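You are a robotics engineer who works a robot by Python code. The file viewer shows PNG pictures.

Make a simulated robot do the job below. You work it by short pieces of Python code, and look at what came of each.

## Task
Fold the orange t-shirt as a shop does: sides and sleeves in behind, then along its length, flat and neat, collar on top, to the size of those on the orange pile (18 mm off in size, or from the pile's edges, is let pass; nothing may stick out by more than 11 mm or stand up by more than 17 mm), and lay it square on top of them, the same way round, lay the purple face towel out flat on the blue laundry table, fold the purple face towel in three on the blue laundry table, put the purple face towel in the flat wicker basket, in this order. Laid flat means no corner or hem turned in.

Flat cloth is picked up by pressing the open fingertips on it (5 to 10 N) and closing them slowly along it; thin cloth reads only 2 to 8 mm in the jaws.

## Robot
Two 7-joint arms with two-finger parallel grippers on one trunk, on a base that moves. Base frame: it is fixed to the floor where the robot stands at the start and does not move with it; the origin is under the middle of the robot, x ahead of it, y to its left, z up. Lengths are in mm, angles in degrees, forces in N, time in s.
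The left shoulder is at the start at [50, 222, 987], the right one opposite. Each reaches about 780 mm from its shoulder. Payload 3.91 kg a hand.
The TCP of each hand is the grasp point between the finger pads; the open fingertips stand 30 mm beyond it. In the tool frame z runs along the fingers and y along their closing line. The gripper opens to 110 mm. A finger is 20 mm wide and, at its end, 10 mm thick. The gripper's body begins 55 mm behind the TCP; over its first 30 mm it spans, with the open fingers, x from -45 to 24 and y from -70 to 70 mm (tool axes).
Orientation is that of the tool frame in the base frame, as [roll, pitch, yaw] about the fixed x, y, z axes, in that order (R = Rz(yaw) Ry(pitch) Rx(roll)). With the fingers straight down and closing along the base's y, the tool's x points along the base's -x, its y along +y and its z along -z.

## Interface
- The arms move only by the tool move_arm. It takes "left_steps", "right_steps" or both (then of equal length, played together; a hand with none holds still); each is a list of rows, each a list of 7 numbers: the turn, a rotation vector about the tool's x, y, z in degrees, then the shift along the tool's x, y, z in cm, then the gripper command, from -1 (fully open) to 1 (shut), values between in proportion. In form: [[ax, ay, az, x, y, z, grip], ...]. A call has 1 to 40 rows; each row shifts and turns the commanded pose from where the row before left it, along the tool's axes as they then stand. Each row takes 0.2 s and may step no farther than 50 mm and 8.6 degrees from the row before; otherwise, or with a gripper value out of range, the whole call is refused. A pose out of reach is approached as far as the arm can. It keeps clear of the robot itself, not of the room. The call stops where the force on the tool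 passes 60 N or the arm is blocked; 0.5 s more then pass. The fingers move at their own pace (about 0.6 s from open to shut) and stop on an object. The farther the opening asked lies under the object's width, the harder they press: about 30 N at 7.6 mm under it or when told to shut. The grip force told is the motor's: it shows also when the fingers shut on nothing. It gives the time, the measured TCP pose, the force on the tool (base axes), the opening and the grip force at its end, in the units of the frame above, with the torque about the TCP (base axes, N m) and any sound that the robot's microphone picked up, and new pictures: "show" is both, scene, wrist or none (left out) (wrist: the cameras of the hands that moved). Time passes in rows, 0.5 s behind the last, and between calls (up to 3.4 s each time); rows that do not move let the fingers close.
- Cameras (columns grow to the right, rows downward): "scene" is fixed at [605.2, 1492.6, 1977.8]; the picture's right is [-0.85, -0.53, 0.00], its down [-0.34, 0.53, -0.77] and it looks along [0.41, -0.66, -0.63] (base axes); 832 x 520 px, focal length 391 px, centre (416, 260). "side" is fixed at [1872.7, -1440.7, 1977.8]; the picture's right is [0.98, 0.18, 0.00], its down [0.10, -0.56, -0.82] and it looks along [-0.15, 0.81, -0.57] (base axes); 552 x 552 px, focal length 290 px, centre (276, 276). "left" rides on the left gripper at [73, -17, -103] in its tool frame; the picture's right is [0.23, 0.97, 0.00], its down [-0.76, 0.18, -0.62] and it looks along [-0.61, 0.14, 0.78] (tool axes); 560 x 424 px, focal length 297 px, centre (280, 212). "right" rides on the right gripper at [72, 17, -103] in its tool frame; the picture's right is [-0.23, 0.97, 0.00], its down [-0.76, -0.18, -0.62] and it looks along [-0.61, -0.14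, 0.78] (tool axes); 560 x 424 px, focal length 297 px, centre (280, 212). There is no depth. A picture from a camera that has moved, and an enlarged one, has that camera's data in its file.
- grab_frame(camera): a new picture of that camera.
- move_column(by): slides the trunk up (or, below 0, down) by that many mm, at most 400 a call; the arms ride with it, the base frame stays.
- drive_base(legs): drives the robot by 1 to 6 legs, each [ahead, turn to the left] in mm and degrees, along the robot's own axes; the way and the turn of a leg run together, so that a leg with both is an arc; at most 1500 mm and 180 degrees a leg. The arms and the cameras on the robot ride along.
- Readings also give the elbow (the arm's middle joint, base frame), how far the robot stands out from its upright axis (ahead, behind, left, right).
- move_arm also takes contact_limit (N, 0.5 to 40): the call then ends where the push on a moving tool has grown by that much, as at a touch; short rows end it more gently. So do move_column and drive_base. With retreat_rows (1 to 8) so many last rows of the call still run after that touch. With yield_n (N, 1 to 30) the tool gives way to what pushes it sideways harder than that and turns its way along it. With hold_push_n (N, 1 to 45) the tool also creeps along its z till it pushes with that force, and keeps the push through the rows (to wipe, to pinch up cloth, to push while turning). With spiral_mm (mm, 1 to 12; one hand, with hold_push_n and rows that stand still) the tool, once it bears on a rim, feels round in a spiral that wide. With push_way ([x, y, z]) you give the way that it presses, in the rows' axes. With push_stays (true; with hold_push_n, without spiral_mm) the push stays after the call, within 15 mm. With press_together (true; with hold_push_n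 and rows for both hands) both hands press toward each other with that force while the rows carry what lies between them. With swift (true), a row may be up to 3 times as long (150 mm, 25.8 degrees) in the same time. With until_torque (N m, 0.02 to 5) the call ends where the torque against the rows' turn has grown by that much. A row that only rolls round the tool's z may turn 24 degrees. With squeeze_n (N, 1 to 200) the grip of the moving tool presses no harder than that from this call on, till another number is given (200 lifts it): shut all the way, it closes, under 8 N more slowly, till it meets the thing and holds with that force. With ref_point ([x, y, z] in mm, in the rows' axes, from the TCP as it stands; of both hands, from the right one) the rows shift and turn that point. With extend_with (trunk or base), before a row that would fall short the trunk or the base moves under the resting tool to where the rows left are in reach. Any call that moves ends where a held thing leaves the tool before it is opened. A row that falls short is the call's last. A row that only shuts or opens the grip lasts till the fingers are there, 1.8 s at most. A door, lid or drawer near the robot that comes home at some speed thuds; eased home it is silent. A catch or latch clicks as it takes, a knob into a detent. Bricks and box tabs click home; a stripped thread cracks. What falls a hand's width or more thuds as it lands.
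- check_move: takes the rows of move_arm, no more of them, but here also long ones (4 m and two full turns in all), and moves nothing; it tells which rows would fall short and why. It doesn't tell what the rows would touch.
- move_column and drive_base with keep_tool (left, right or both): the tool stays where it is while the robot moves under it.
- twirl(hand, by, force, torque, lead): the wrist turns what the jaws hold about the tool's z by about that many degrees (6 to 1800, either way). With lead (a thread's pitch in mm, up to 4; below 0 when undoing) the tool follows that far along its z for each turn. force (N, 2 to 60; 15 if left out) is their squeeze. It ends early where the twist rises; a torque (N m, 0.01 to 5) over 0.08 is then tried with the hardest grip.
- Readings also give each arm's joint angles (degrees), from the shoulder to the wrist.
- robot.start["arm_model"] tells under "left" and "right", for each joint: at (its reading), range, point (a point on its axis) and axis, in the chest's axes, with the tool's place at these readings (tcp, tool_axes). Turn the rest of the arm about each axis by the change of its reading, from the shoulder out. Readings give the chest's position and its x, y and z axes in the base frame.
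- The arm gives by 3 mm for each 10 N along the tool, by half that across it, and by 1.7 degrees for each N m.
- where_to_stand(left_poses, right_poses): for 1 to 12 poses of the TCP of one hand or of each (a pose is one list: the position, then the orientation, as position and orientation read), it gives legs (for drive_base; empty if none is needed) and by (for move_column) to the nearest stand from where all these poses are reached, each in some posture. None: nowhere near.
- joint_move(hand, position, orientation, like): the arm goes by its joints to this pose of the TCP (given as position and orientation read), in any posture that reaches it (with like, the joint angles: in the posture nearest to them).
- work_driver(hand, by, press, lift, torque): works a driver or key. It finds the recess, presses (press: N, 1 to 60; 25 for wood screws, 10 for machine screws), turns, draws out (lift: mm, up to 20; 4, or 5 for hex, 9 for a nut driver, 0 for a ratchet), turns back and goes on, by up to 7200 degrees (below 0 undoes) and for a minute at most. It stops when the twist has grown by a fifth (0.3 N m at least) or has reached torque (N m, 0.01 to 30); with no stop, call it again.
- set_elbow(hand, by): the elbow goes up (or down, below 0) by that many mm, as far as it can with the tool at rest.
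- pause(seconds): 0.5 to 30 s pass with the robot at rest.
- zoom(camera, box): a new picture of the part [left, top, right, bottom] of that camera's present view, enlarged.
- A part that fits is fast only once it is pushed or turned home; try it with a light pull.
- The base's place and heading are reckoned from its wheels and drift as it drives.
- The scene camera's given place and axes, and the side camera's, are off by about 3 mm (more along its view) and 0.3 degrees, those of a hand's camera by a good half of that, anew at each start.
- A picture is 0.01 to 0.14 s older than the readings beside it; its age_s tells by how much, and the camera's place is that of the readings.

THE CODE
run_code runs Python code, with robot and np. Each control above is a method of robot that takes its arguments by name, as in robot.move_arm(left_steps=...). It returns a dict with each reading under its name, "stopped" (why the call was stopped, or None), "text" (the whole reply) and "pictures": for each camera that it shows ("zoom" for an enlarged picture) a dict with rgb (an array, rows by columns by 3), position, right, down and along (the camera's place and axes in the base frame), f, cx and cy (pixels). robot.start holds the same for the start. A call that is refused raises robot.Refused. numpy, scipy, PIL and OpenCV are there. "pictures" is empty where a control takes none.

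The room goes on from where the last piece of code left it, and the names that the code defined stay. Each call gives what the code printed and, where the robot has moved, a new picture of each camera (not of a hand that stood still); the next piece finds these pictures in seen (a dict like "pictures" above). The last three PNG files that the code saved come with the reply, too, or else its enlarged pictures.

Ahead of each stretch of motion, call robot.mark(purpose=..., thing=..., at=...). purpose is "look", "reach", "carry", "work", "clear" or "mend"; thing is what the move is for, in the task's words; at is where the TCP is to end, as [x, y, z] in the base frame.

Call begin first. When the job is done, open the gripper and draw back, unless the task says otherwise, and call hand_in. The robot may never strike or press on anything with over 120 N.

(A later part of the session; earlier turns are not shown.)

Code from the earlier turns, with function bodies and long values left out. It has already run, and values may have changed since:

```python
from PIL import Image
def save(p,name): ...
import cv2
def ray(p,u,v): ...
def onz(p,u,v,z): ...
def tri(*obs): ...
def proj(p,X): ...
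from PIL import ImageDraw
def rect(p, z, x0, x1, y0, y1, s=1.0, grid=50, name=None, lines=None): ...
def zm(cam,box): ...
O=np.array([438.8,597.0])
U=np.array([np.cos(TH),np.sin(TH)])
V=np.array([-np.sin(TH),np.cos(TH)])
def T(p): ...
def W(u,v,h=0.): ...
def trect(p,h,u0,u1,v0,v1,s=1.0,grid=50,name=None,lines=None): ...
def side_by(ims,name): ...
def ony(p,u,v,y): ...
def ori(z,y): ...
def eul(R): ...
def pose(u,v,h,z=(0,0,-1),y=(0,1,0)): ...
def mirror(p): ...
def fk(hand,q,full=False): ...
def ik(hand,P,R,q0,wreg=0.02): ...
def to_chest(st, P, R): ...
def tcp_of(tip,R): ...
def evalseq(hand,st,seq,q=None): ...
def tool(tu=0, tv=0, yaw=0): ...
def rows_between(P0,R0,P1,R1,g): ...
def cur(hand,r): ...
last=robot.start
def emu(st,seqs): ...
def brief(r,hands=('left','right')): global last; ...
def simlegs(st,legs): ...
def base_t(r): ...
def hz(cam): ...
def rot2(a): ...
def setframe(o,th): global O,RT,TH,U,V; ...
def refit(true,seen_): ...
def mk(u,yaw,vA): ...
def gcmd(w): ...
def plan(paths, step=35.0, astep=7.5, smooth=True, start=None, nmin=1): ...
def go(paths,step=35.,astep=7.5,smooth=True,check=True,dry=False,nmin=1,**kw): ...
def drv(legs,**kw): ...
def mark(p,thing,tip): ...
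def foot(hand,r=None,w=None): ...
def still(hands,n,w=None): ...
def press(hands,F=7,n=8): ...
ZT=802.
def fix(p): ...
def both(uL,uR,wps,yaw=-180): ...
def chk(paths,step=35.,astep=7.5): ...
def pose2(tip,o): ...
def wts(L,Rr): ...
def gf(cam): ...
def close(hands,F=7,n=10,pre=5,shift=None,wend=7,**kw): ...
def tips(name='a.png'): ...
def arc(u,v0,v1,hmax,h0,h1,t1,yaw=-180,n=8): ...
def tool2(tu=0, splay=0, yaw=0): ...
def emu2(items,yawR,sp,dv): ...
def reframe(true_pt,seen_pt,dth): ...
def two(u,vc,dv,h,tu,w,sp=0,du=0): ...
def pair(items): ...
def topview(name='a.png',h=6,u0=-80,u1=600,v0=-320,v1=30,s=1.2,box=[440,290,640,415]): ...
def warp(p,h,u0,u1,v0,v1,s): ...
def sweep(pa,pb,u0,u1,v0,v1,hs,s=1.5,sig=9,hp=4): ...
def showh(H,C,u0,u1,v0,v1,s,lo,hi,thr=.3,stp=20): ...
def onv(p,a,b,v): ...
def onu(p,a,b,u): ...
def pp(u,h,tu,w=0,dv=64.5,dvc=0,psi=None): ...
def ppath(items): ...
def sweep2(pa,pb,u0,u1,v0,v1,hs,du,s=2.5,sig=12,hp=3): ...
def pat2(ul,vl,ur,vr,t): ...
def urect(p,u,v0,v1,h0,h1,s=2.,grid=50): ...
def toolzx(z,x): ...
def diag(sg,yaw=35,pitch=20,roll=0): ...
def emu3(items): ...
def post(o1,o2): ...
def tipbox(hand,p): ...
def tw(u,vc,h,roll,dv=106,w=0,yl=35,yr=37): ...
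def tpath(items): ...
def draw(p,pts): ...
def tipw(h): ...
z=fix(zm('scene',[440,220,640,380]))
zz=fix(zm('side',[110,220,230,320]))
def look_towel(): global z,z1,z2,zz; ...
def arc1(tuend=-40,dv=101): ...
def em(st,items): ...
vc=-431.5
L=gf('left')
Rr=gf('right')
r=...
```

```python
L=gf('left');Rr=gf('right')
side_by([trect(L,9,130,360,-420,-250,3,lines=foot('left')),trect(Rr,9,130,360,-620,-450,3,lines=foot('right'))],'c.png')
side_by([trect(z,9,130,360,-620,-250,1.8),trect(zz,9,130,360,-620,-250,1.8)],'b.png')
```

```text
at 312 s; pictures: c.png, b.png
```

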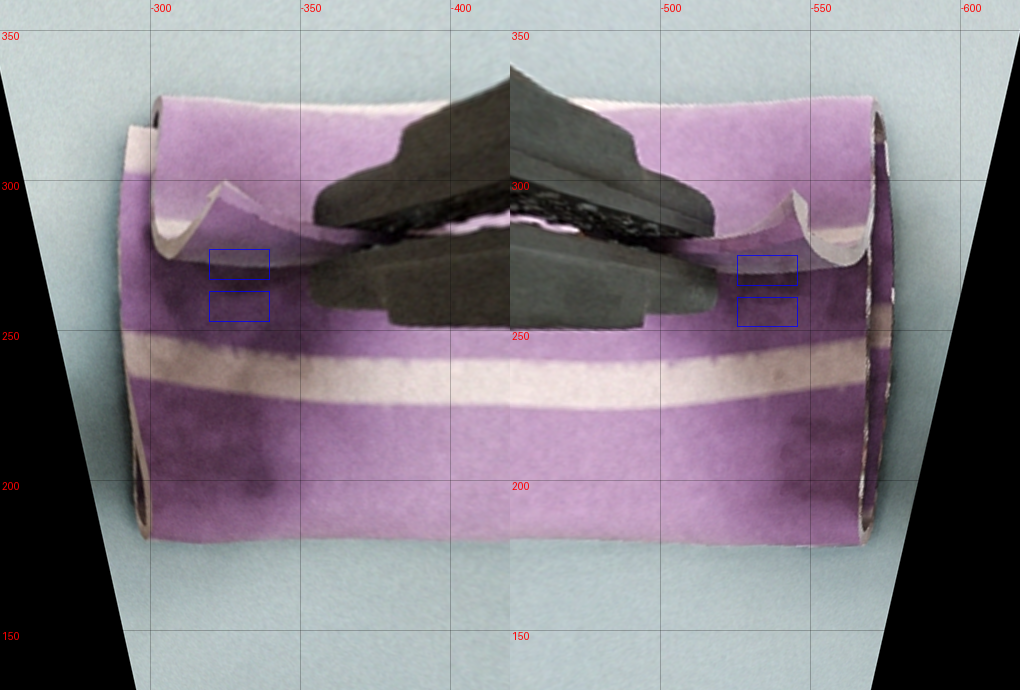

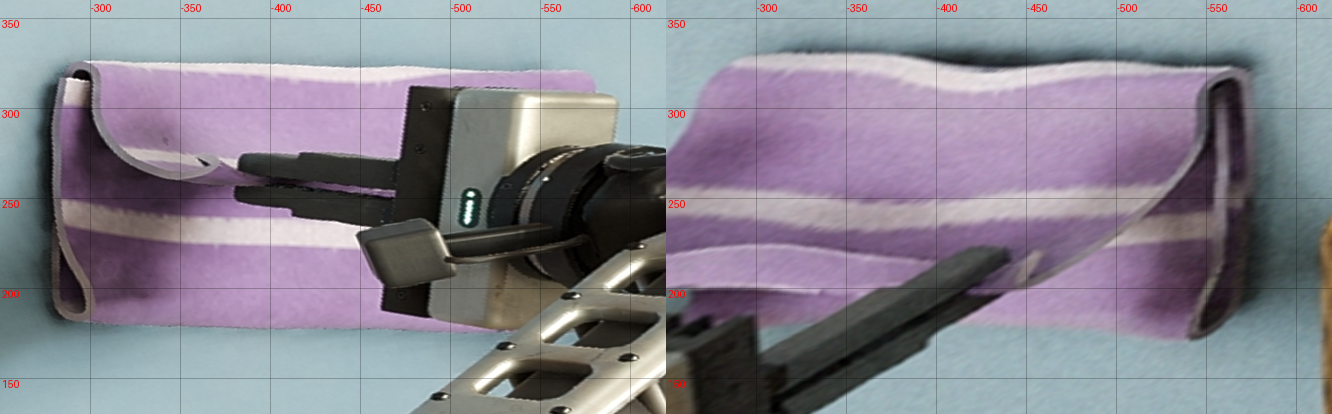

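```python
vc=-433
r=go(pair([(238,vc,102.5,50,28,0),(219,vc,102.5,26,45,0)]),step=15)
look_towel()
L=gf('left');Rr=gf('right')
```

```text
t 314.7 stopped None base [283.9, 73.2, 3.4] chest [285.1, 74.8, 1075.3]
  left tip [ 219.7 -330.7   25.7] z [ 0.7   0.   -0.71] y [0.71 0.   0.7 ] F [0.9, -0.4, -0.1] w 4.2 gf 30.1 q [94, 40, -114, 128, 32, -76, 13]
  right tip [ 218.5 -535.7   25.3] z [ 0.71  0.   -0.71] y [-0.71 -0.   -0.71] F [0.7, 0.6, 0.7] w 4.0 gf 30.1 q [105, 22, -125, 122, 39, -71, 27]
at 315 s; pictures: scene, right, left, side, a.png, b.png
```

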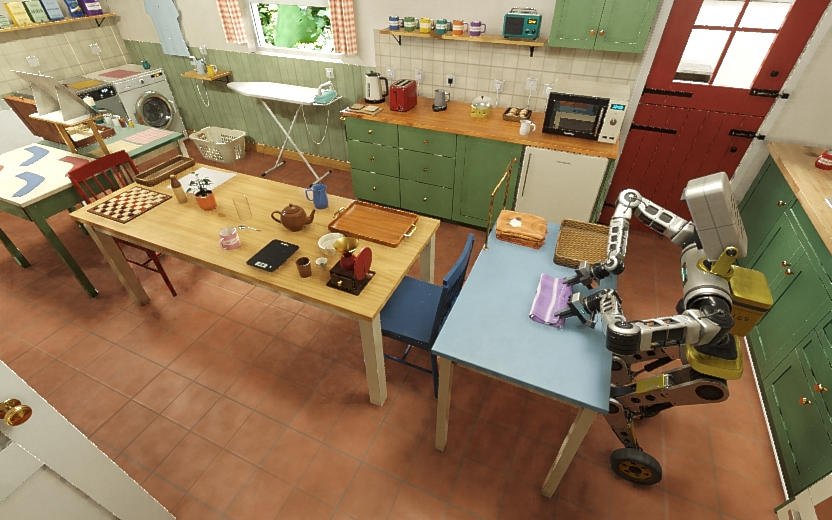

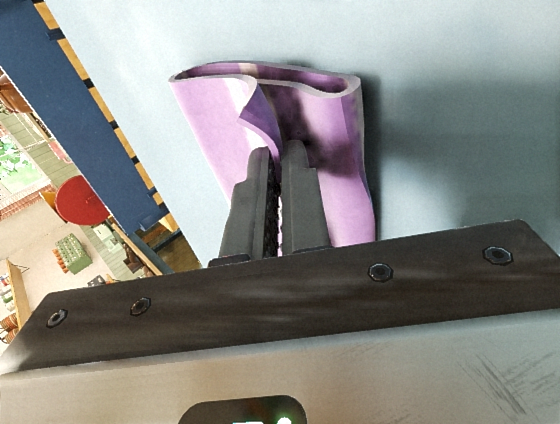

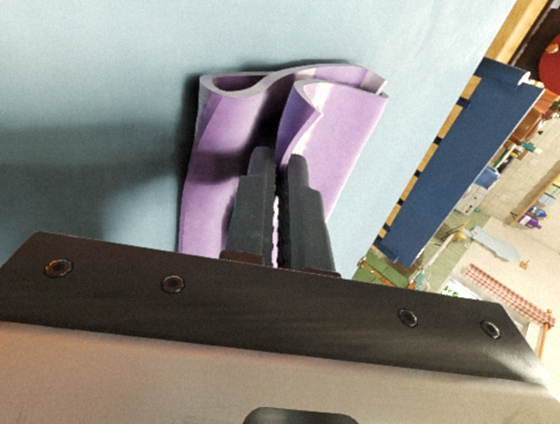

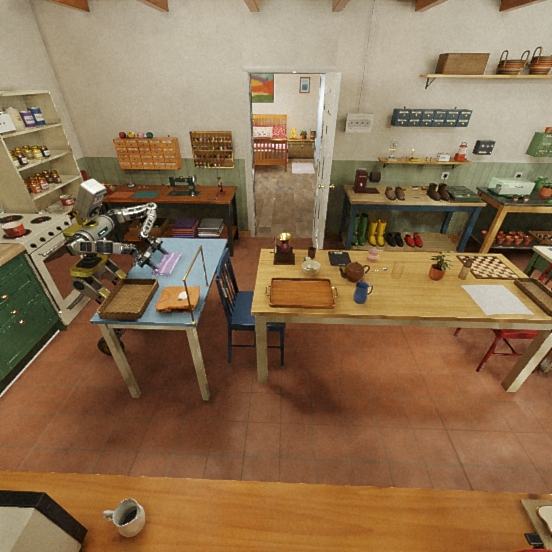

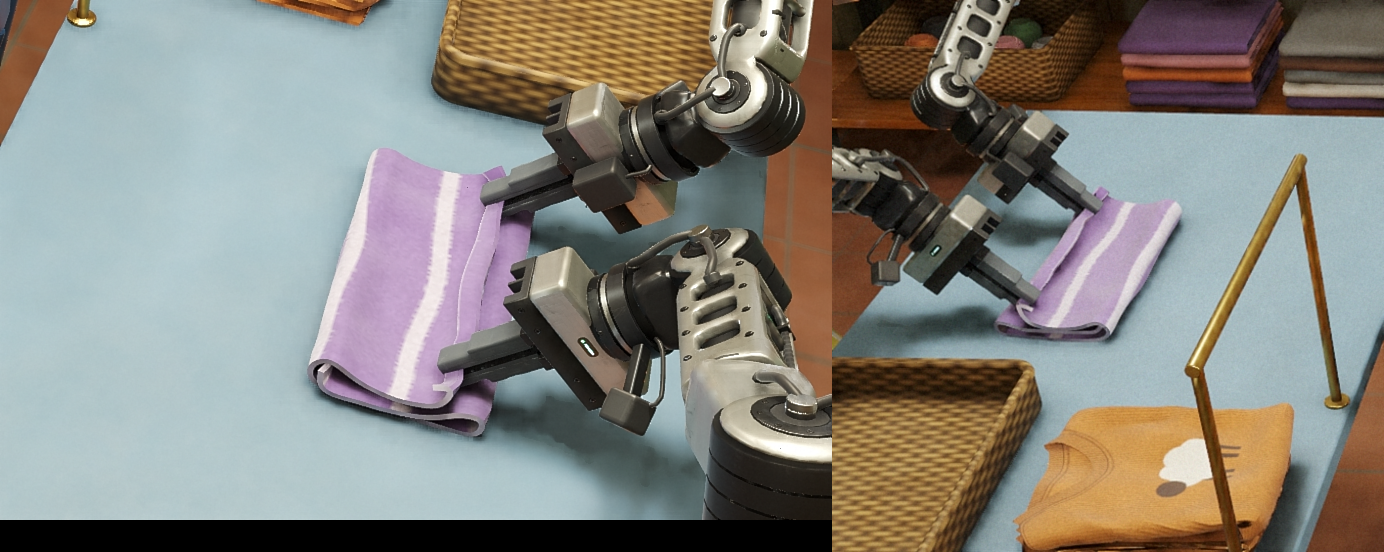

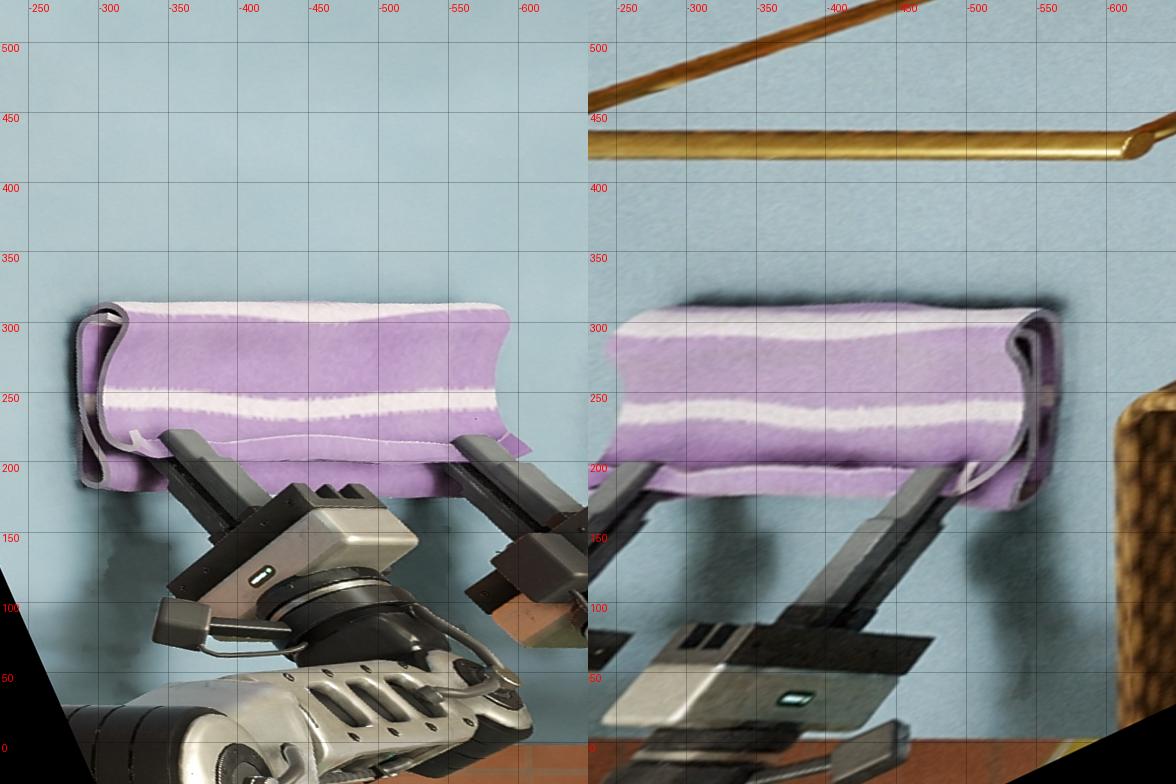

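```python
z1=fix(zm('scene',[522,298,574,332]));z2=fix(zm('side',[148,258,184,282]))
side_by([Image.fromarray(z1['rgb']),Image.fromarray(z2['rgb'])],'a.png')
a=zm('left',[180,40,410,214]);b=zm('right',[150,40,380,214])
side_by([Image.fromarray(a['rgb']),Image.fromarray(b['rgb'])],'b.png')
def vrect(p,v,u0,u1,h0,h1,s=4.,grid=10):
    Hh=int((h1-h0)*s);Wd=int((u1-u0)*s)
    A,Bu=np.meshgrid(h1-(np.arange(Hh)+.5)/s,u0+(np.arange(Wd)+.5)/s,indexing='ij')
    P=np.stack([O[0]+Bu*U[0]+v*V[0],O[1]+Bu*U[1]+v*V[1],ZT+A],-1)
    uv=proj(p,P).astype(np.float32);uv[((P-np.array(p['position']))@np.array(p['along']))<1]=-10
    I=Image.fromarray(cv2.remap(p['rgb'],uv[...,0]-.5,uv[...,1]-.5,cv2.INTER_CUBIC));d=ImageDraw.Draw(I,'RGBA')
    for x in np.arange(np.ceil(h0/grid)*grid,h1,grid): d.line([(0,(h1-x)*s),(Wd,(h1-x)*s)],fill=(0,0,0,50)); d.text((2,(h1-x)*s),str(int(x)),fill=(255,0,0,255))
    for y in np.arange(np.ceil(u0/20)*20,u1,20): d.line([((y-u0)*s,0),((y-u0)*s,Hh)],fill=(0,0,0,50)); d.text(((y-u0)*s+1,2),str(int(y)),fill=(255,0,0,255))
    return I
side_by([vrect(z1,-285,160,340,-15,60),vrect(z2,-565,160,340,-15,60)],'c.png')
```

```text
at 315 s; pictures: a.png, b.png, c.png
```

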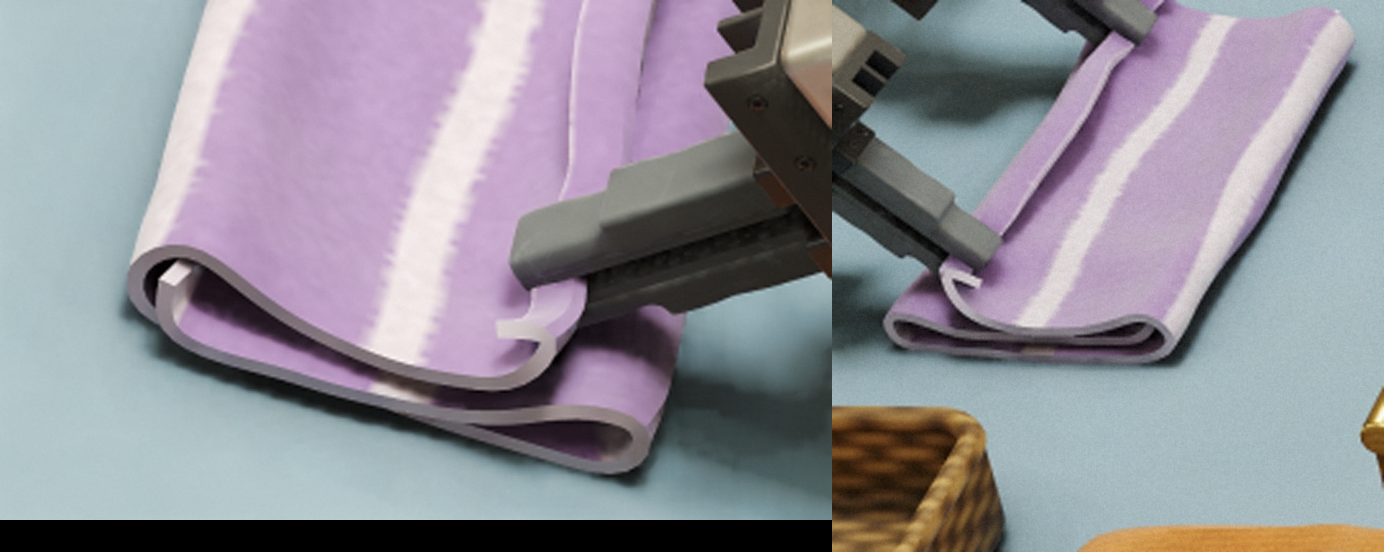

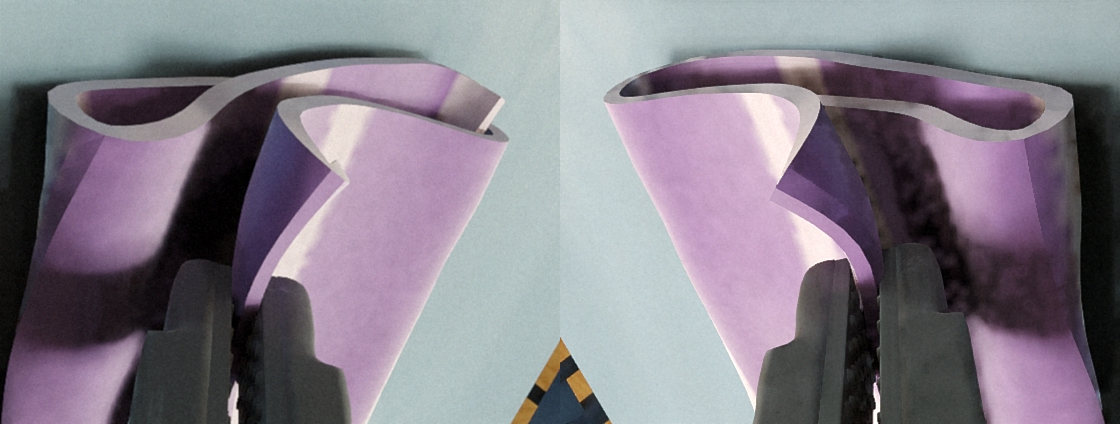

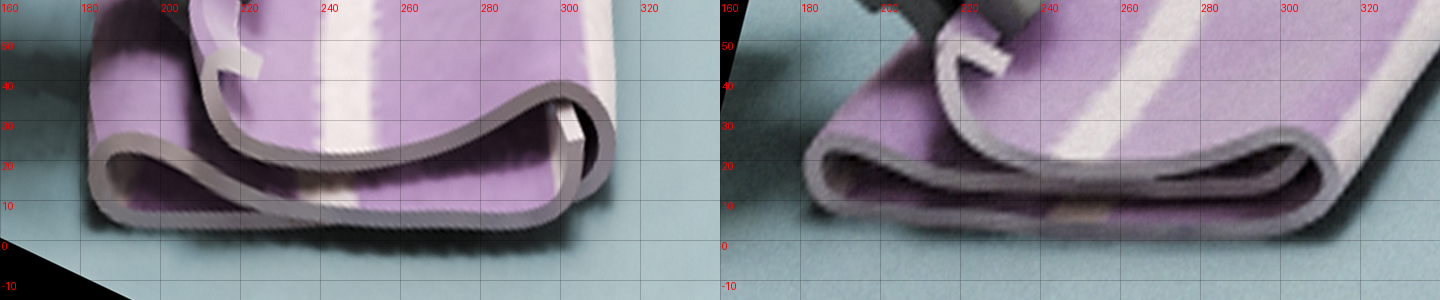

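```python
r=go(pair([(232,vc,102.5,40,42,0),(241,vc,102.5,38,42,0),(236,vc,102.5,24,45,0)]),step=10)
def ends():
    global z1,z2
    z1=fix(zm('scene',[520,298,574,332]));z2=fix(zm('side',[148,258,186,282]))
    side_by([Image.fromarray(z1['rgb']),Image.fromarray(z2['rgb'])],'a.png')
    side_by([vrect(z1,-288,160,340,-15,60),vrect(z2,-562,160,340,-15,60)],'c.png')
ends()
```

```text
t 316.1 stopped None base [283.9, 73.2, 3.4] chest [285.0, 74.8, 1075.3]
  left tip [ 235.6 -329.9   24.8] z [ 0.71  0.   -0.7 ] y [ 0.7  -0.    0.71] F [0.7, -1.3, 0.6] w 4.2 gf 30.3 q [93, 40, -114, 124, 32, -74, 12]
  right tip [ 235.7 -535.2   24.3] z [ 0.71 -0.   -0.71] y [-0.71  0.   -0.71] F [0.9, 0.9, -0.1] w 4.0 gf 29.6 q [104, 22, -125, 119, 39, -70, 25]
at 316 s; pictures: scene, right, left, side, a.png, c.png
```

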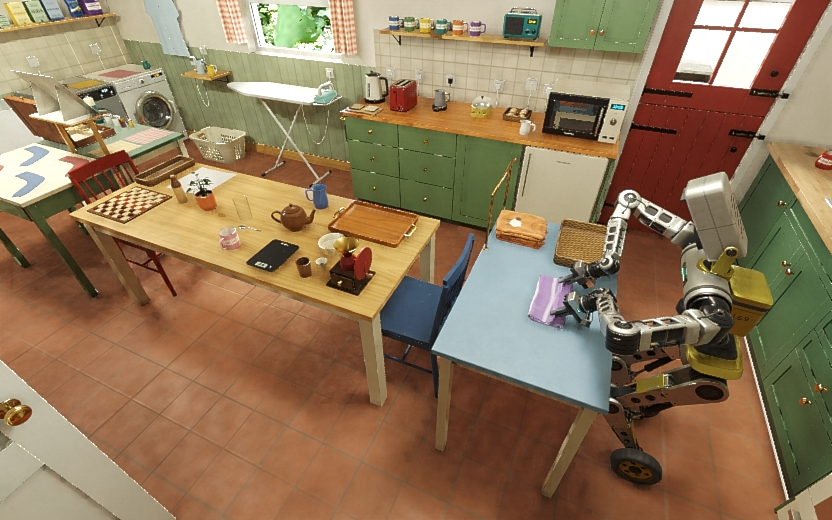

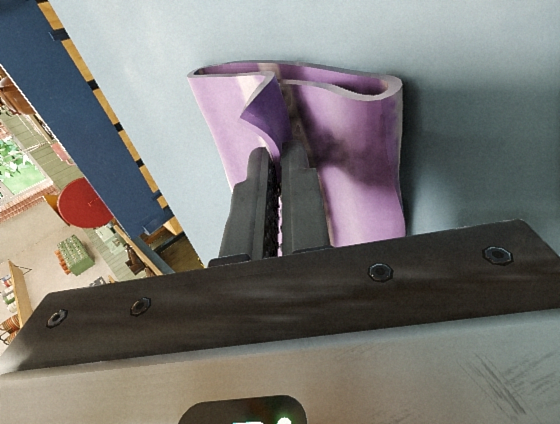

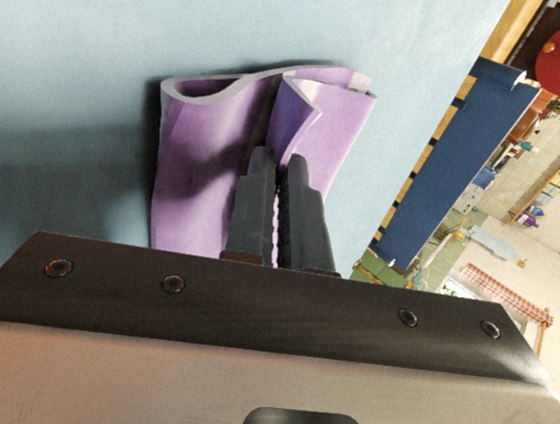

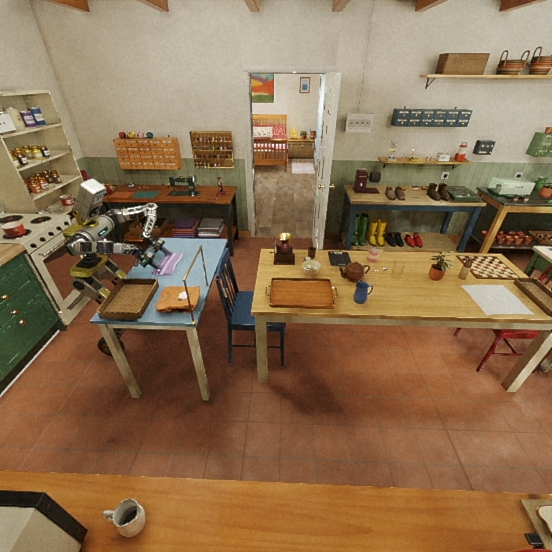

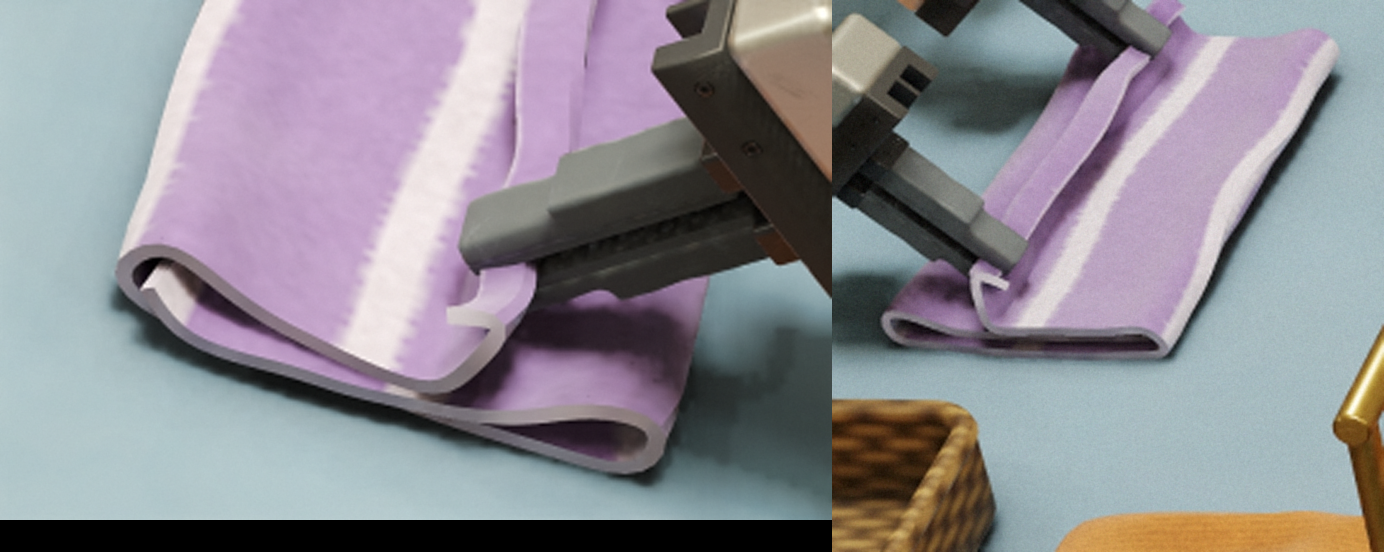

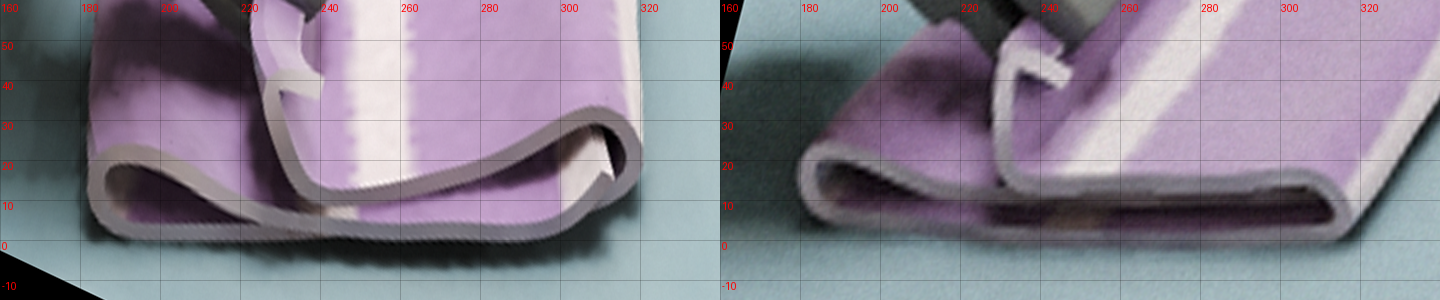

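```python
mark('clear','purple face towel',(165,vc,65))
p1=pair([(230,vc,102.5,29,45,22)])
p2=pair([(204,vc,102,38,40,24),(180,vc,98,52,30,36),(172,vc,92,68,16,54)])
print(chk({h:p1[h]+p2[h] for h in p1},step=15))
r=go(p1,nmin=3)
r=go(p2,step=15)
ends()
z=fix(zm('scene',[500,255,600,335]));zz=fix(zm('side',[140,240,200,290]))
side_by([Image.fromarray(z['rgb']),Image.fromarray(zz['rgb'])],'b.png')
```

```text
(7, 'every row is in reach')
t 317.2 stopped None base [283.9, 73.2, 3.4] chest [285.1, 74.8, 1075.2]
  left tip [ 230.7 -330.9   28.8] z [ 0.71  0.   -0.71] y [ 0.71 -0.    0.71] F [0.2, 0.1, -0.3] w 21.6 gf 0.1 q [93, 40, -113, 126, 32, -75, 12]
  right tip [ 230.8 -535.8   29.3] z [ 0.71 -0.   -0.71] y [-0.71 -0.   -0.71] F [3.3, -0.4, 1.0] w 21.8 gf 0.1 q [105, 23, -124, 120, 40, -70, 25]
t 319.0 stopped None base [283.9, 73.2, 3.4] chest [285.1, 74.8, 1076.2]
  left tip [ 171.3 -340.4   68.3] z [ 0.27 -0.   -0.96] y [0.96 0.   0.27] F [1.0, 0.6, 0.0] w 53.6 gf 0.1 q [102, 40, -102, 120, 80, -79, -8]
  right tip [ 171.5 -525.    67.9] z [ 0.28 -0.   -0.96] y [-0.96 -0.   -0.28] F [1.6, -0.4, -1.3] w 53.8 gf 0.2 q [112, 25, -113, 114, 87, -69, -2]
at 319 s; pictures: scene, right, left, side, a.png, c.png, b.png
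```

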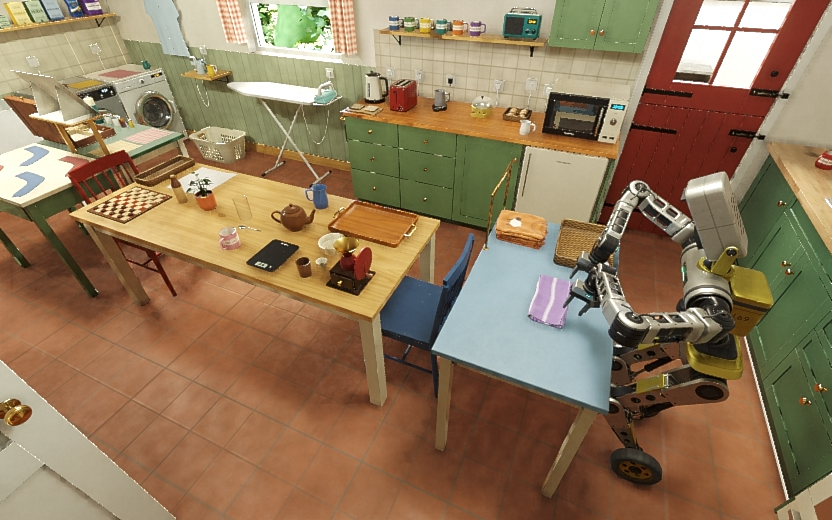

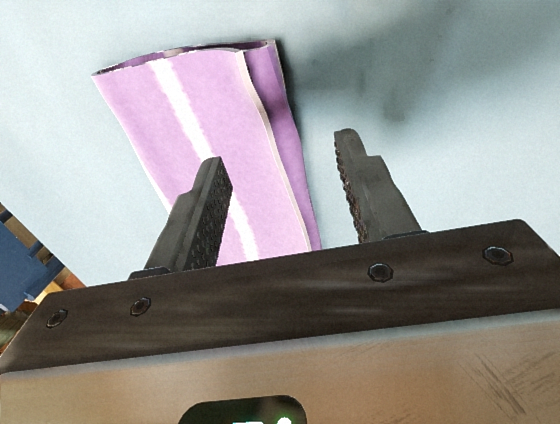

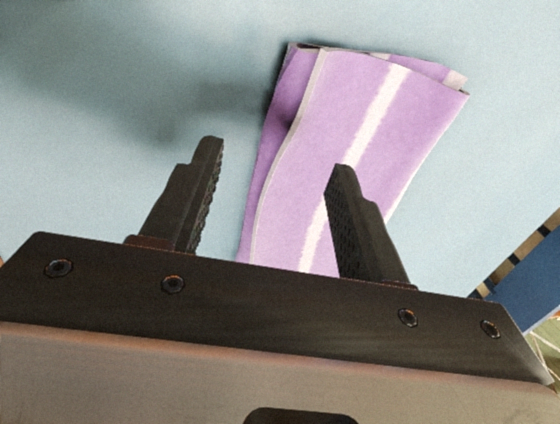

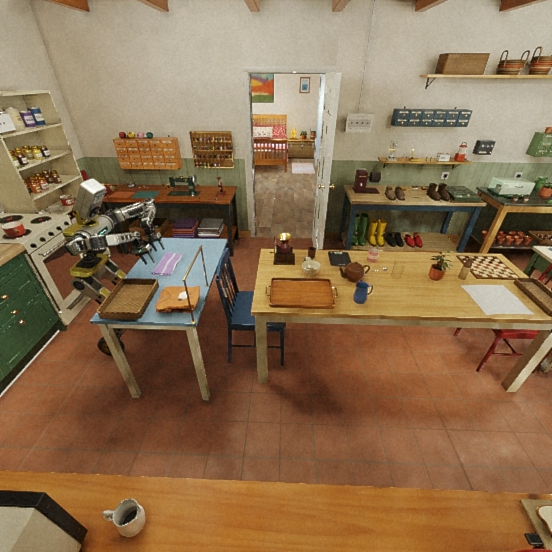

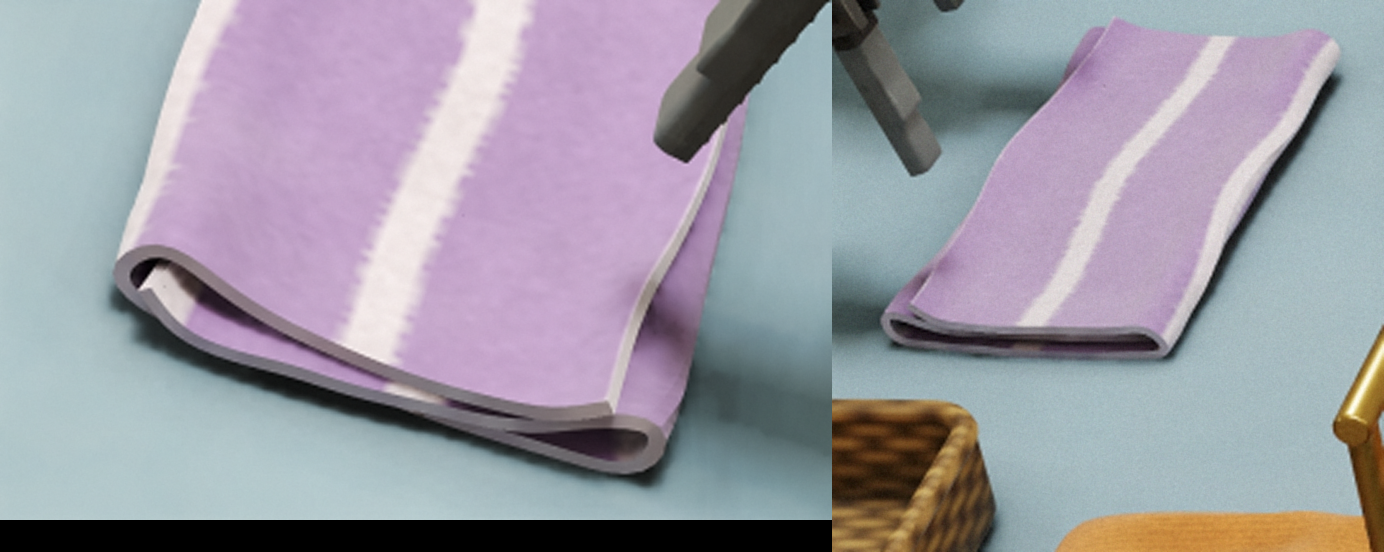

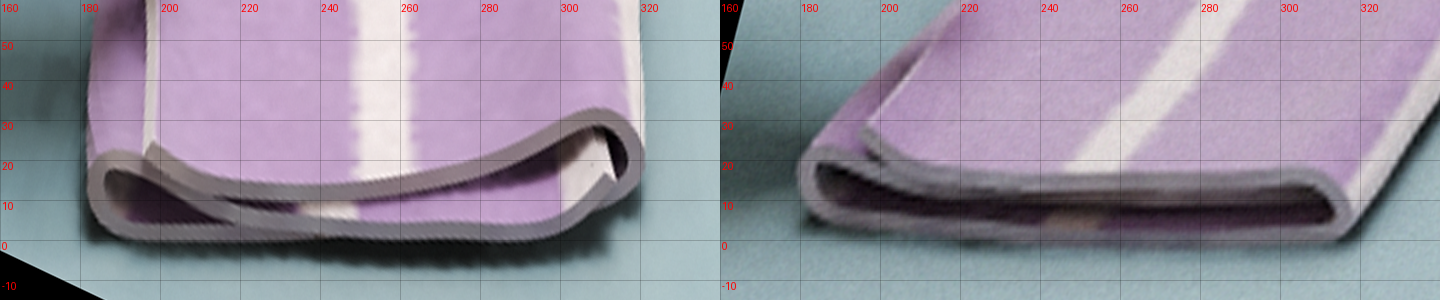

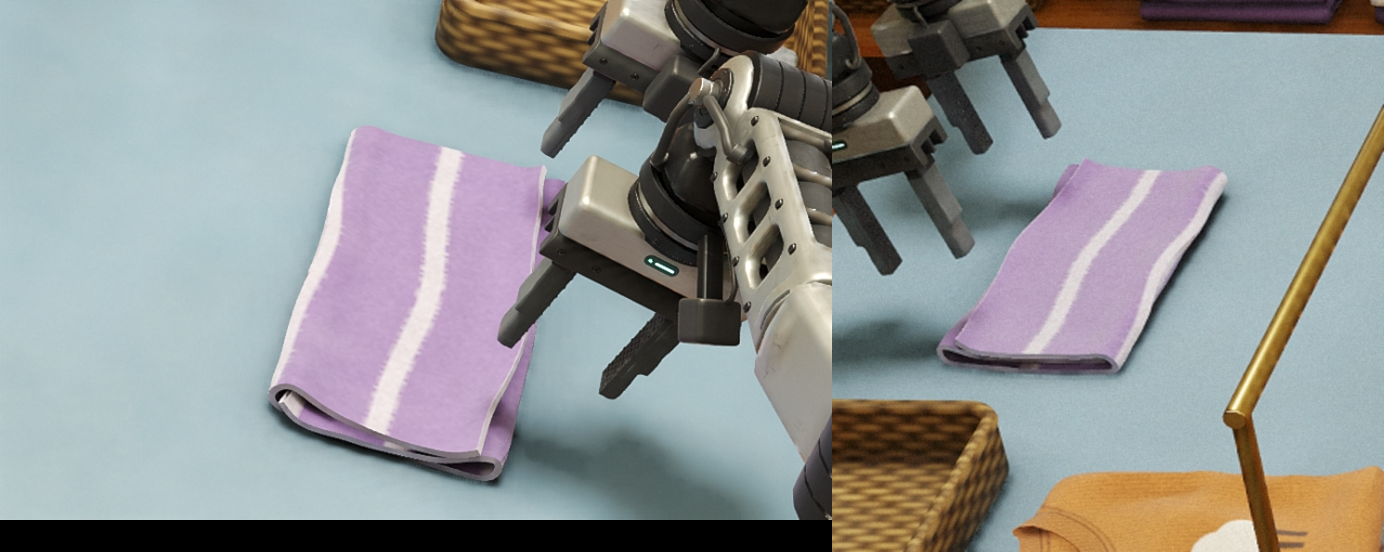

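```python
L=gf('left');Rr=gf('right')
side_by([trect(L,14,130,350,-440,-260,3,lines=foot('left')),trect(Rr,14,130,350,-610,-430,3,lines=foot('right'))],'c.png')
zb=fix(zm('scene',[540,205,630,285]));zs=fix(zm('side',[90,268,170,330]))
side_by([Image.fromarray(zb['rgb']),Image.fromarray(zs['rgb'])],'a.png')
side_by([trect(zb,62,-10,330,-1060,-640,1.4),trect(zs,62,-10,330,-1060,-640,1.4)],'b.png')
```

```text
at 319 s; pictures: c.png, a.png, b.png
```

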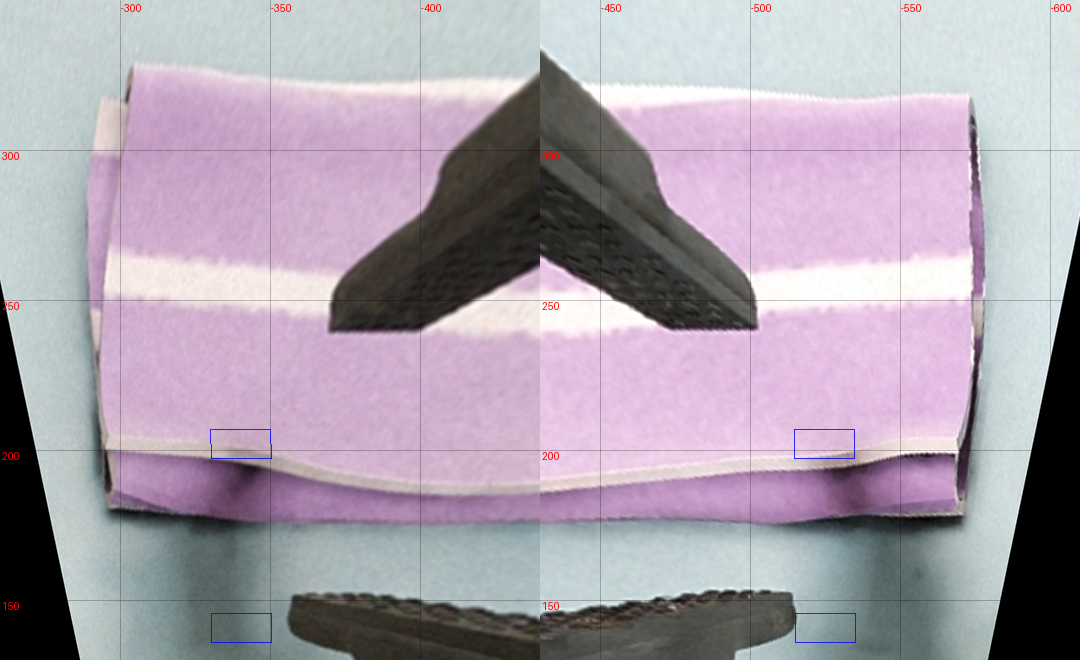

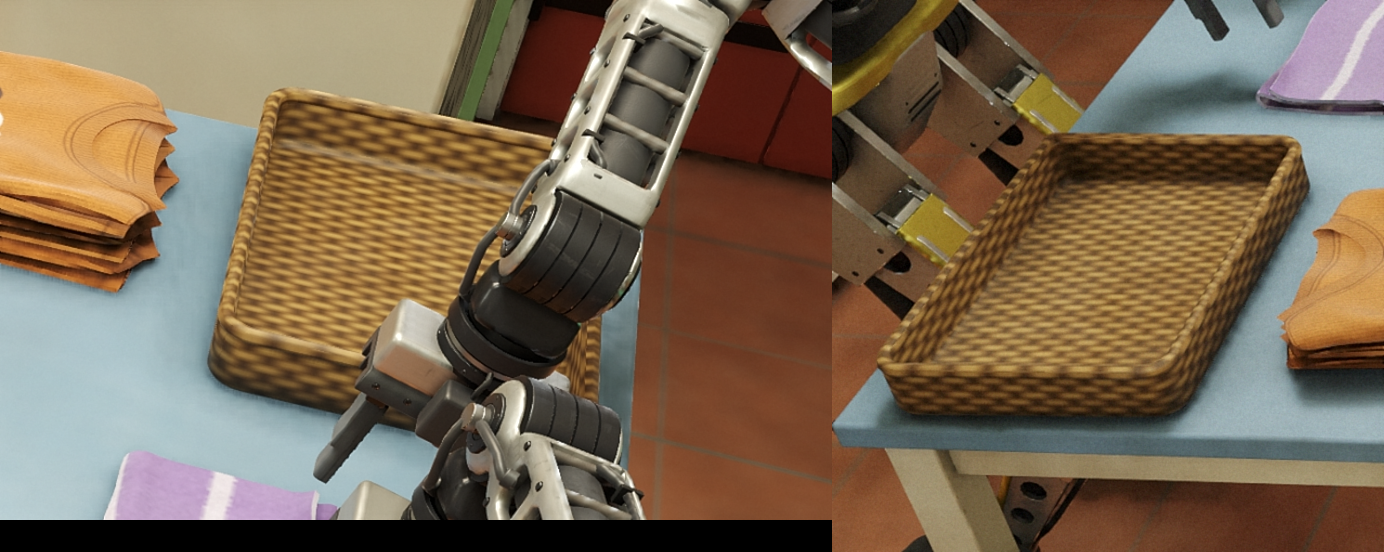

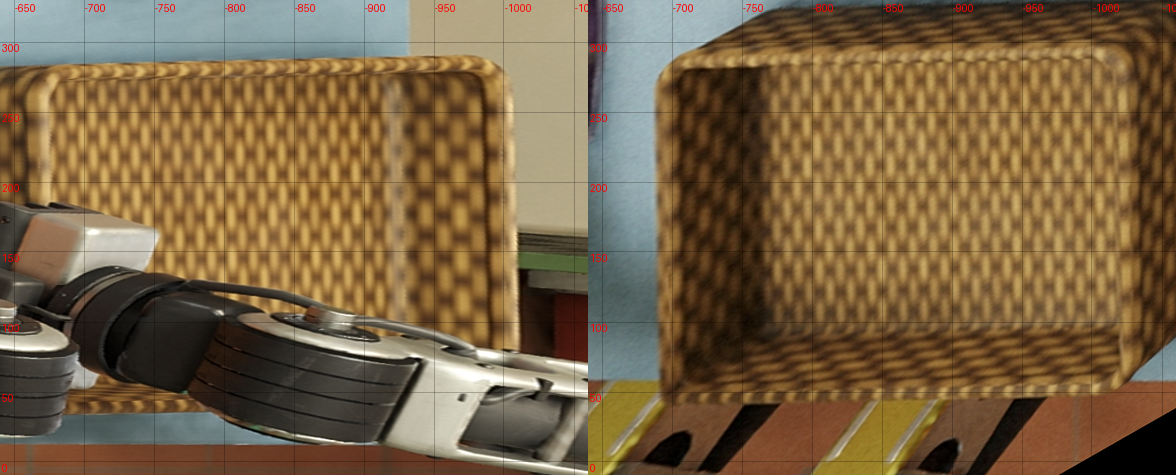

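```python
b=base_t(last);print(b)
vb=-856;dv=86
def em2(st,items):
    t=em(st,items)
    return 'OK' if 'short' not in t else t[:260]
seq=[(240,vb,dv,175,0,0),(250,vb,dv,112,0,0),(200,vb,dv,70,18,0),(150,vb,dv,28,32,0),(115,vb,dv,70,20,0),(110,vb,dv,130,10,0)]
for hd in (-20,-28,-36,-44):
    for tr in (90,150):
        print(hd,tr,em2((b[0],b[1],hd,tr),seq))
```

```text
(np.float64(-253.5), np.float64(-457.6), np.float64(-0.5741327493901403))
-20 90 left hand would fall short: row 1, 2, 3 (row 1: joint 2 at its end (1 is at the shoulder); short by 50.0 mm and 4.0 degrees; no clear posture reaches the last pose from here; it does with the base 200.0 mm ahead and 0.0 to the left; with extend_with the robot 
-20 150 left hand would fall short: row 1, 2, 3, 4, 5 (row 1: joint 2 at its end (1 is at the shoulder); short by 42.0 mm and 3.0 degrees; no clear posture reaches the last pose from here; it does with the base 200.0 mm ahead and 0.0 to the left; it does with the tool
-28 90 left hand would fall short: row 1, 2 (row 1: joint 2 at its end (1 is at the shoulder); short by 19.0 mm and 2.0 degrees; the last pose is in reach with the trunk moved by -150.0 mm; with extend_with the robot looks for a place from which the rows are in reach
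-28 150 left hand would fall short: row 1, 2 (row 1: joint 2 at its end (1 is at the shoulder); short by 10.0 mm and 1.0 degrees; the last pose is in reach with the trunk moved by -200.0 mm; with extend_with the robot looks for a place from which the rows are in reach
-36 90 right hand would fall short: row 1, 2, 3 (row 1: the arm is stretched; short by 65.0 mm and 8.0 degrees; another posture of the arm reaches the last pose; with extend_with the robot looks for a place from which the rows are in reach)
-36 150 right hand would fall short: row 1, 2, 3 (row 1: the arm is stretched; short by 55.0 mm and 7.0 degrees; another posture of the arm reaches the last pose; with extend_with the robot looks for a place from which the rows are in reach)
-44 90 right hand would fall short: row 1, 2, 3 (row 1: the arm is stretched; short by 89.0 mm and 14.0 degrees; another posture of the arm reaches the last pose; with extend_with the robot looks for a place from which the rows are in reach)
-44 150 right hand would fall short: row 1, 2, 3 (row 1: the arm is stretched; short by 80.0 mm and 13.0 degrees; another posture of the arm reaches the last pose; with extend_with the robot looks for a place from which the rows are in reach)
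at 319 s; pictures: scene, side
```

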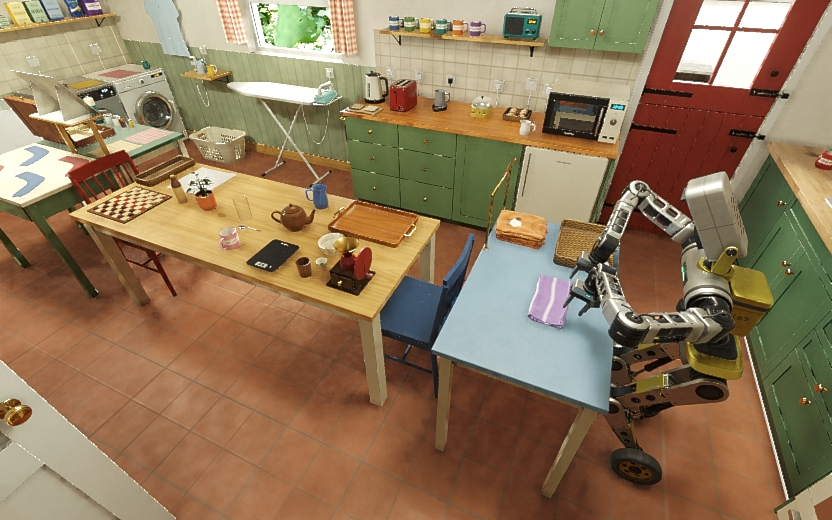

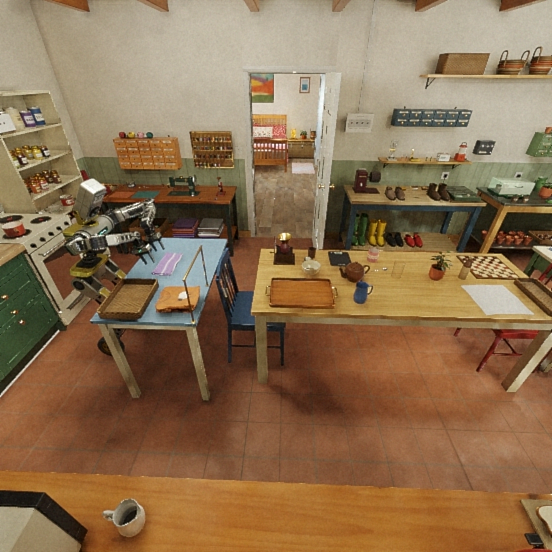

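```python
seq=[(228,vb,dv,185,22,0),(228,vb,dv,108,25,0),(190,vb,dv,66,28,0),(150,vb,dv,28,32,0),(115,vb,dv,70,22,0),(110,vb,dv,140,12,0)]
for fw in (0,50,100):
  for hd in (-26,-32,-38):
    a=np.radians(hd);st=(b[0]+fw*np.cos(a),b[1]+fw*np.sin(a),hd,90)
    print(fw,hd,np.round(st[:2]),em2(st,seq)[:150])
zw=fix(zm('scene',[660,320,770,400]))
trect(zw,-30,-520,20,-750,-150,1.2).save('a.png');save(zw,'b.png')
```

```text
0 -26 [-254. -458.] OK
0 -32 [-254. -458.] OK
0 -38 [-254. -458.] OK
50 -26 [-209. -480.] OK
50 -32 [-211. -484.] OK
50 -38 [-214. -488.] OK
100 -26 [-164. -501.] OK
100 -32 [-169. -511.] OK
100 -38 [-175. -519.] OK
at 319 s; pictures: scene, side, a.png, b.png
```

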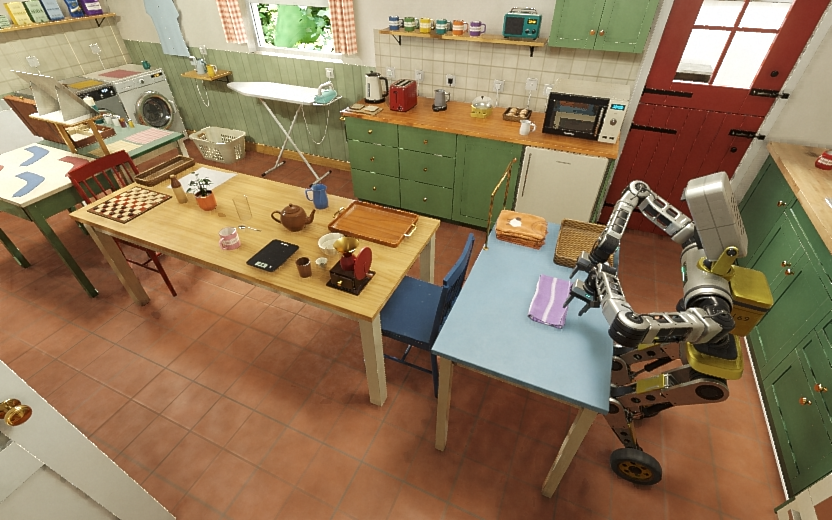

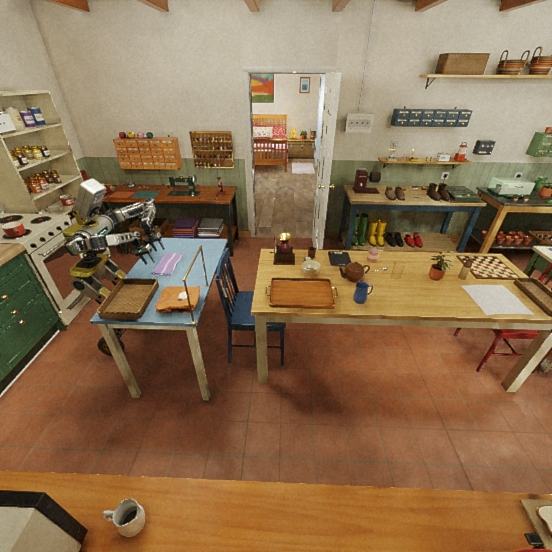

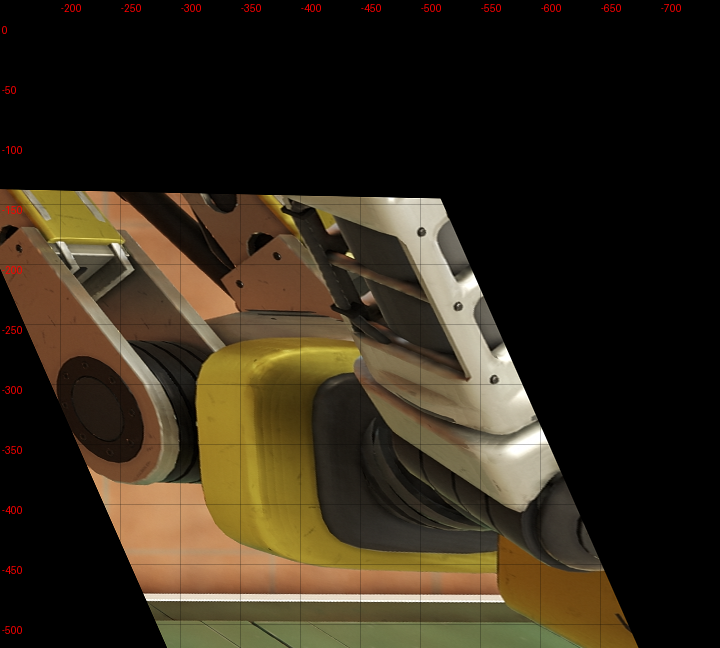

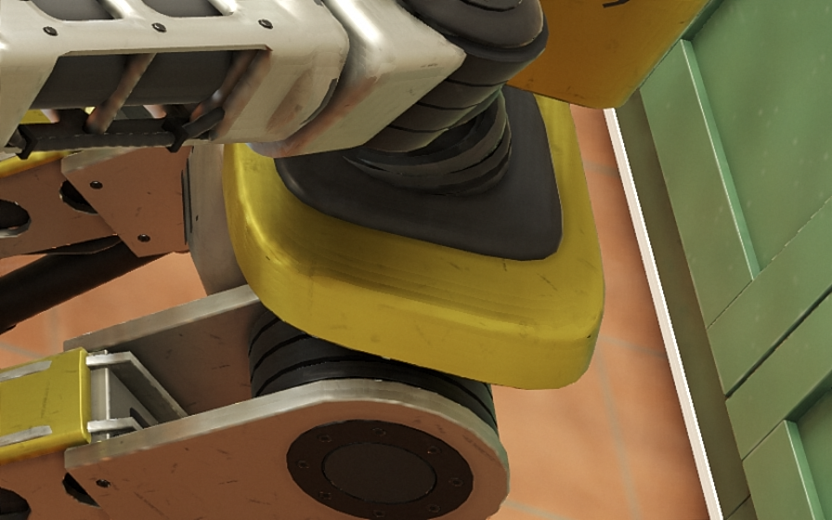

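```python
vc=-433;dv=86
mark('reach','purple face towel',(198,vc,5))
r=go(pair([(194,vc,dv,40,9,56),(198,vc,dv,12,7,56)]),step=16)
r=press(('left','right'),7,7)
a=zm('left',[150,40,410,237]);b_=zm('right',[150,40,410,237])
side_by([Image.fromarray(a['rgb']),Image.fromarray(b_['rgb'])],'b.png')
ends()
```

```text
t 320.5 stopped None base [283.9, 73.2, 3.4] chest [285.0, 74.8, 1076.4]
  left tip [ 198.5 -347.2   11. ] z [ 0.12 -0.   -0.99] y [ 0.99 -0.    0.12] F [0.1, 0.3, 0.8] w 56.6 gf 0.1 q [95, 34, -105, 104, 84, -75, -18]
  right tip [ 197.8 -518.7   11.9] z [ 0.12  0.   -0.99] y [-0.99 -0.   -0.12] F [0.7, -0.8, 0.7] w 56.8 gf 0.1 q [103, 21, -115, 99, 93, -67, -15]
t 322.3 stopped None base [283.9, 73.2, 3.4] chest [284.1, 74.7, 1076.4]
  left tip [ 199.5 -347.2    3. ] z [ 0.13 -0.   -0.99] y [ 0.99 -0.    0.13] F [-1.9, -0.3, 5.0] w 56.4 gf 0.0 q [94, 34, -106, 104, 83, -74, -18]
  right tip [ 198.9 -518.4    3.1] z [ 0.13  0.01 -0.99] y [-0.99  0.   -0.13] F [0.9, -1.0, 5.9] w 56.8 gf 0.0 q [102, 20, -115, 98, 92, -66, -14]
at 322 s; pictures: scene, right, left, side, b.png, a.png, c.png
```

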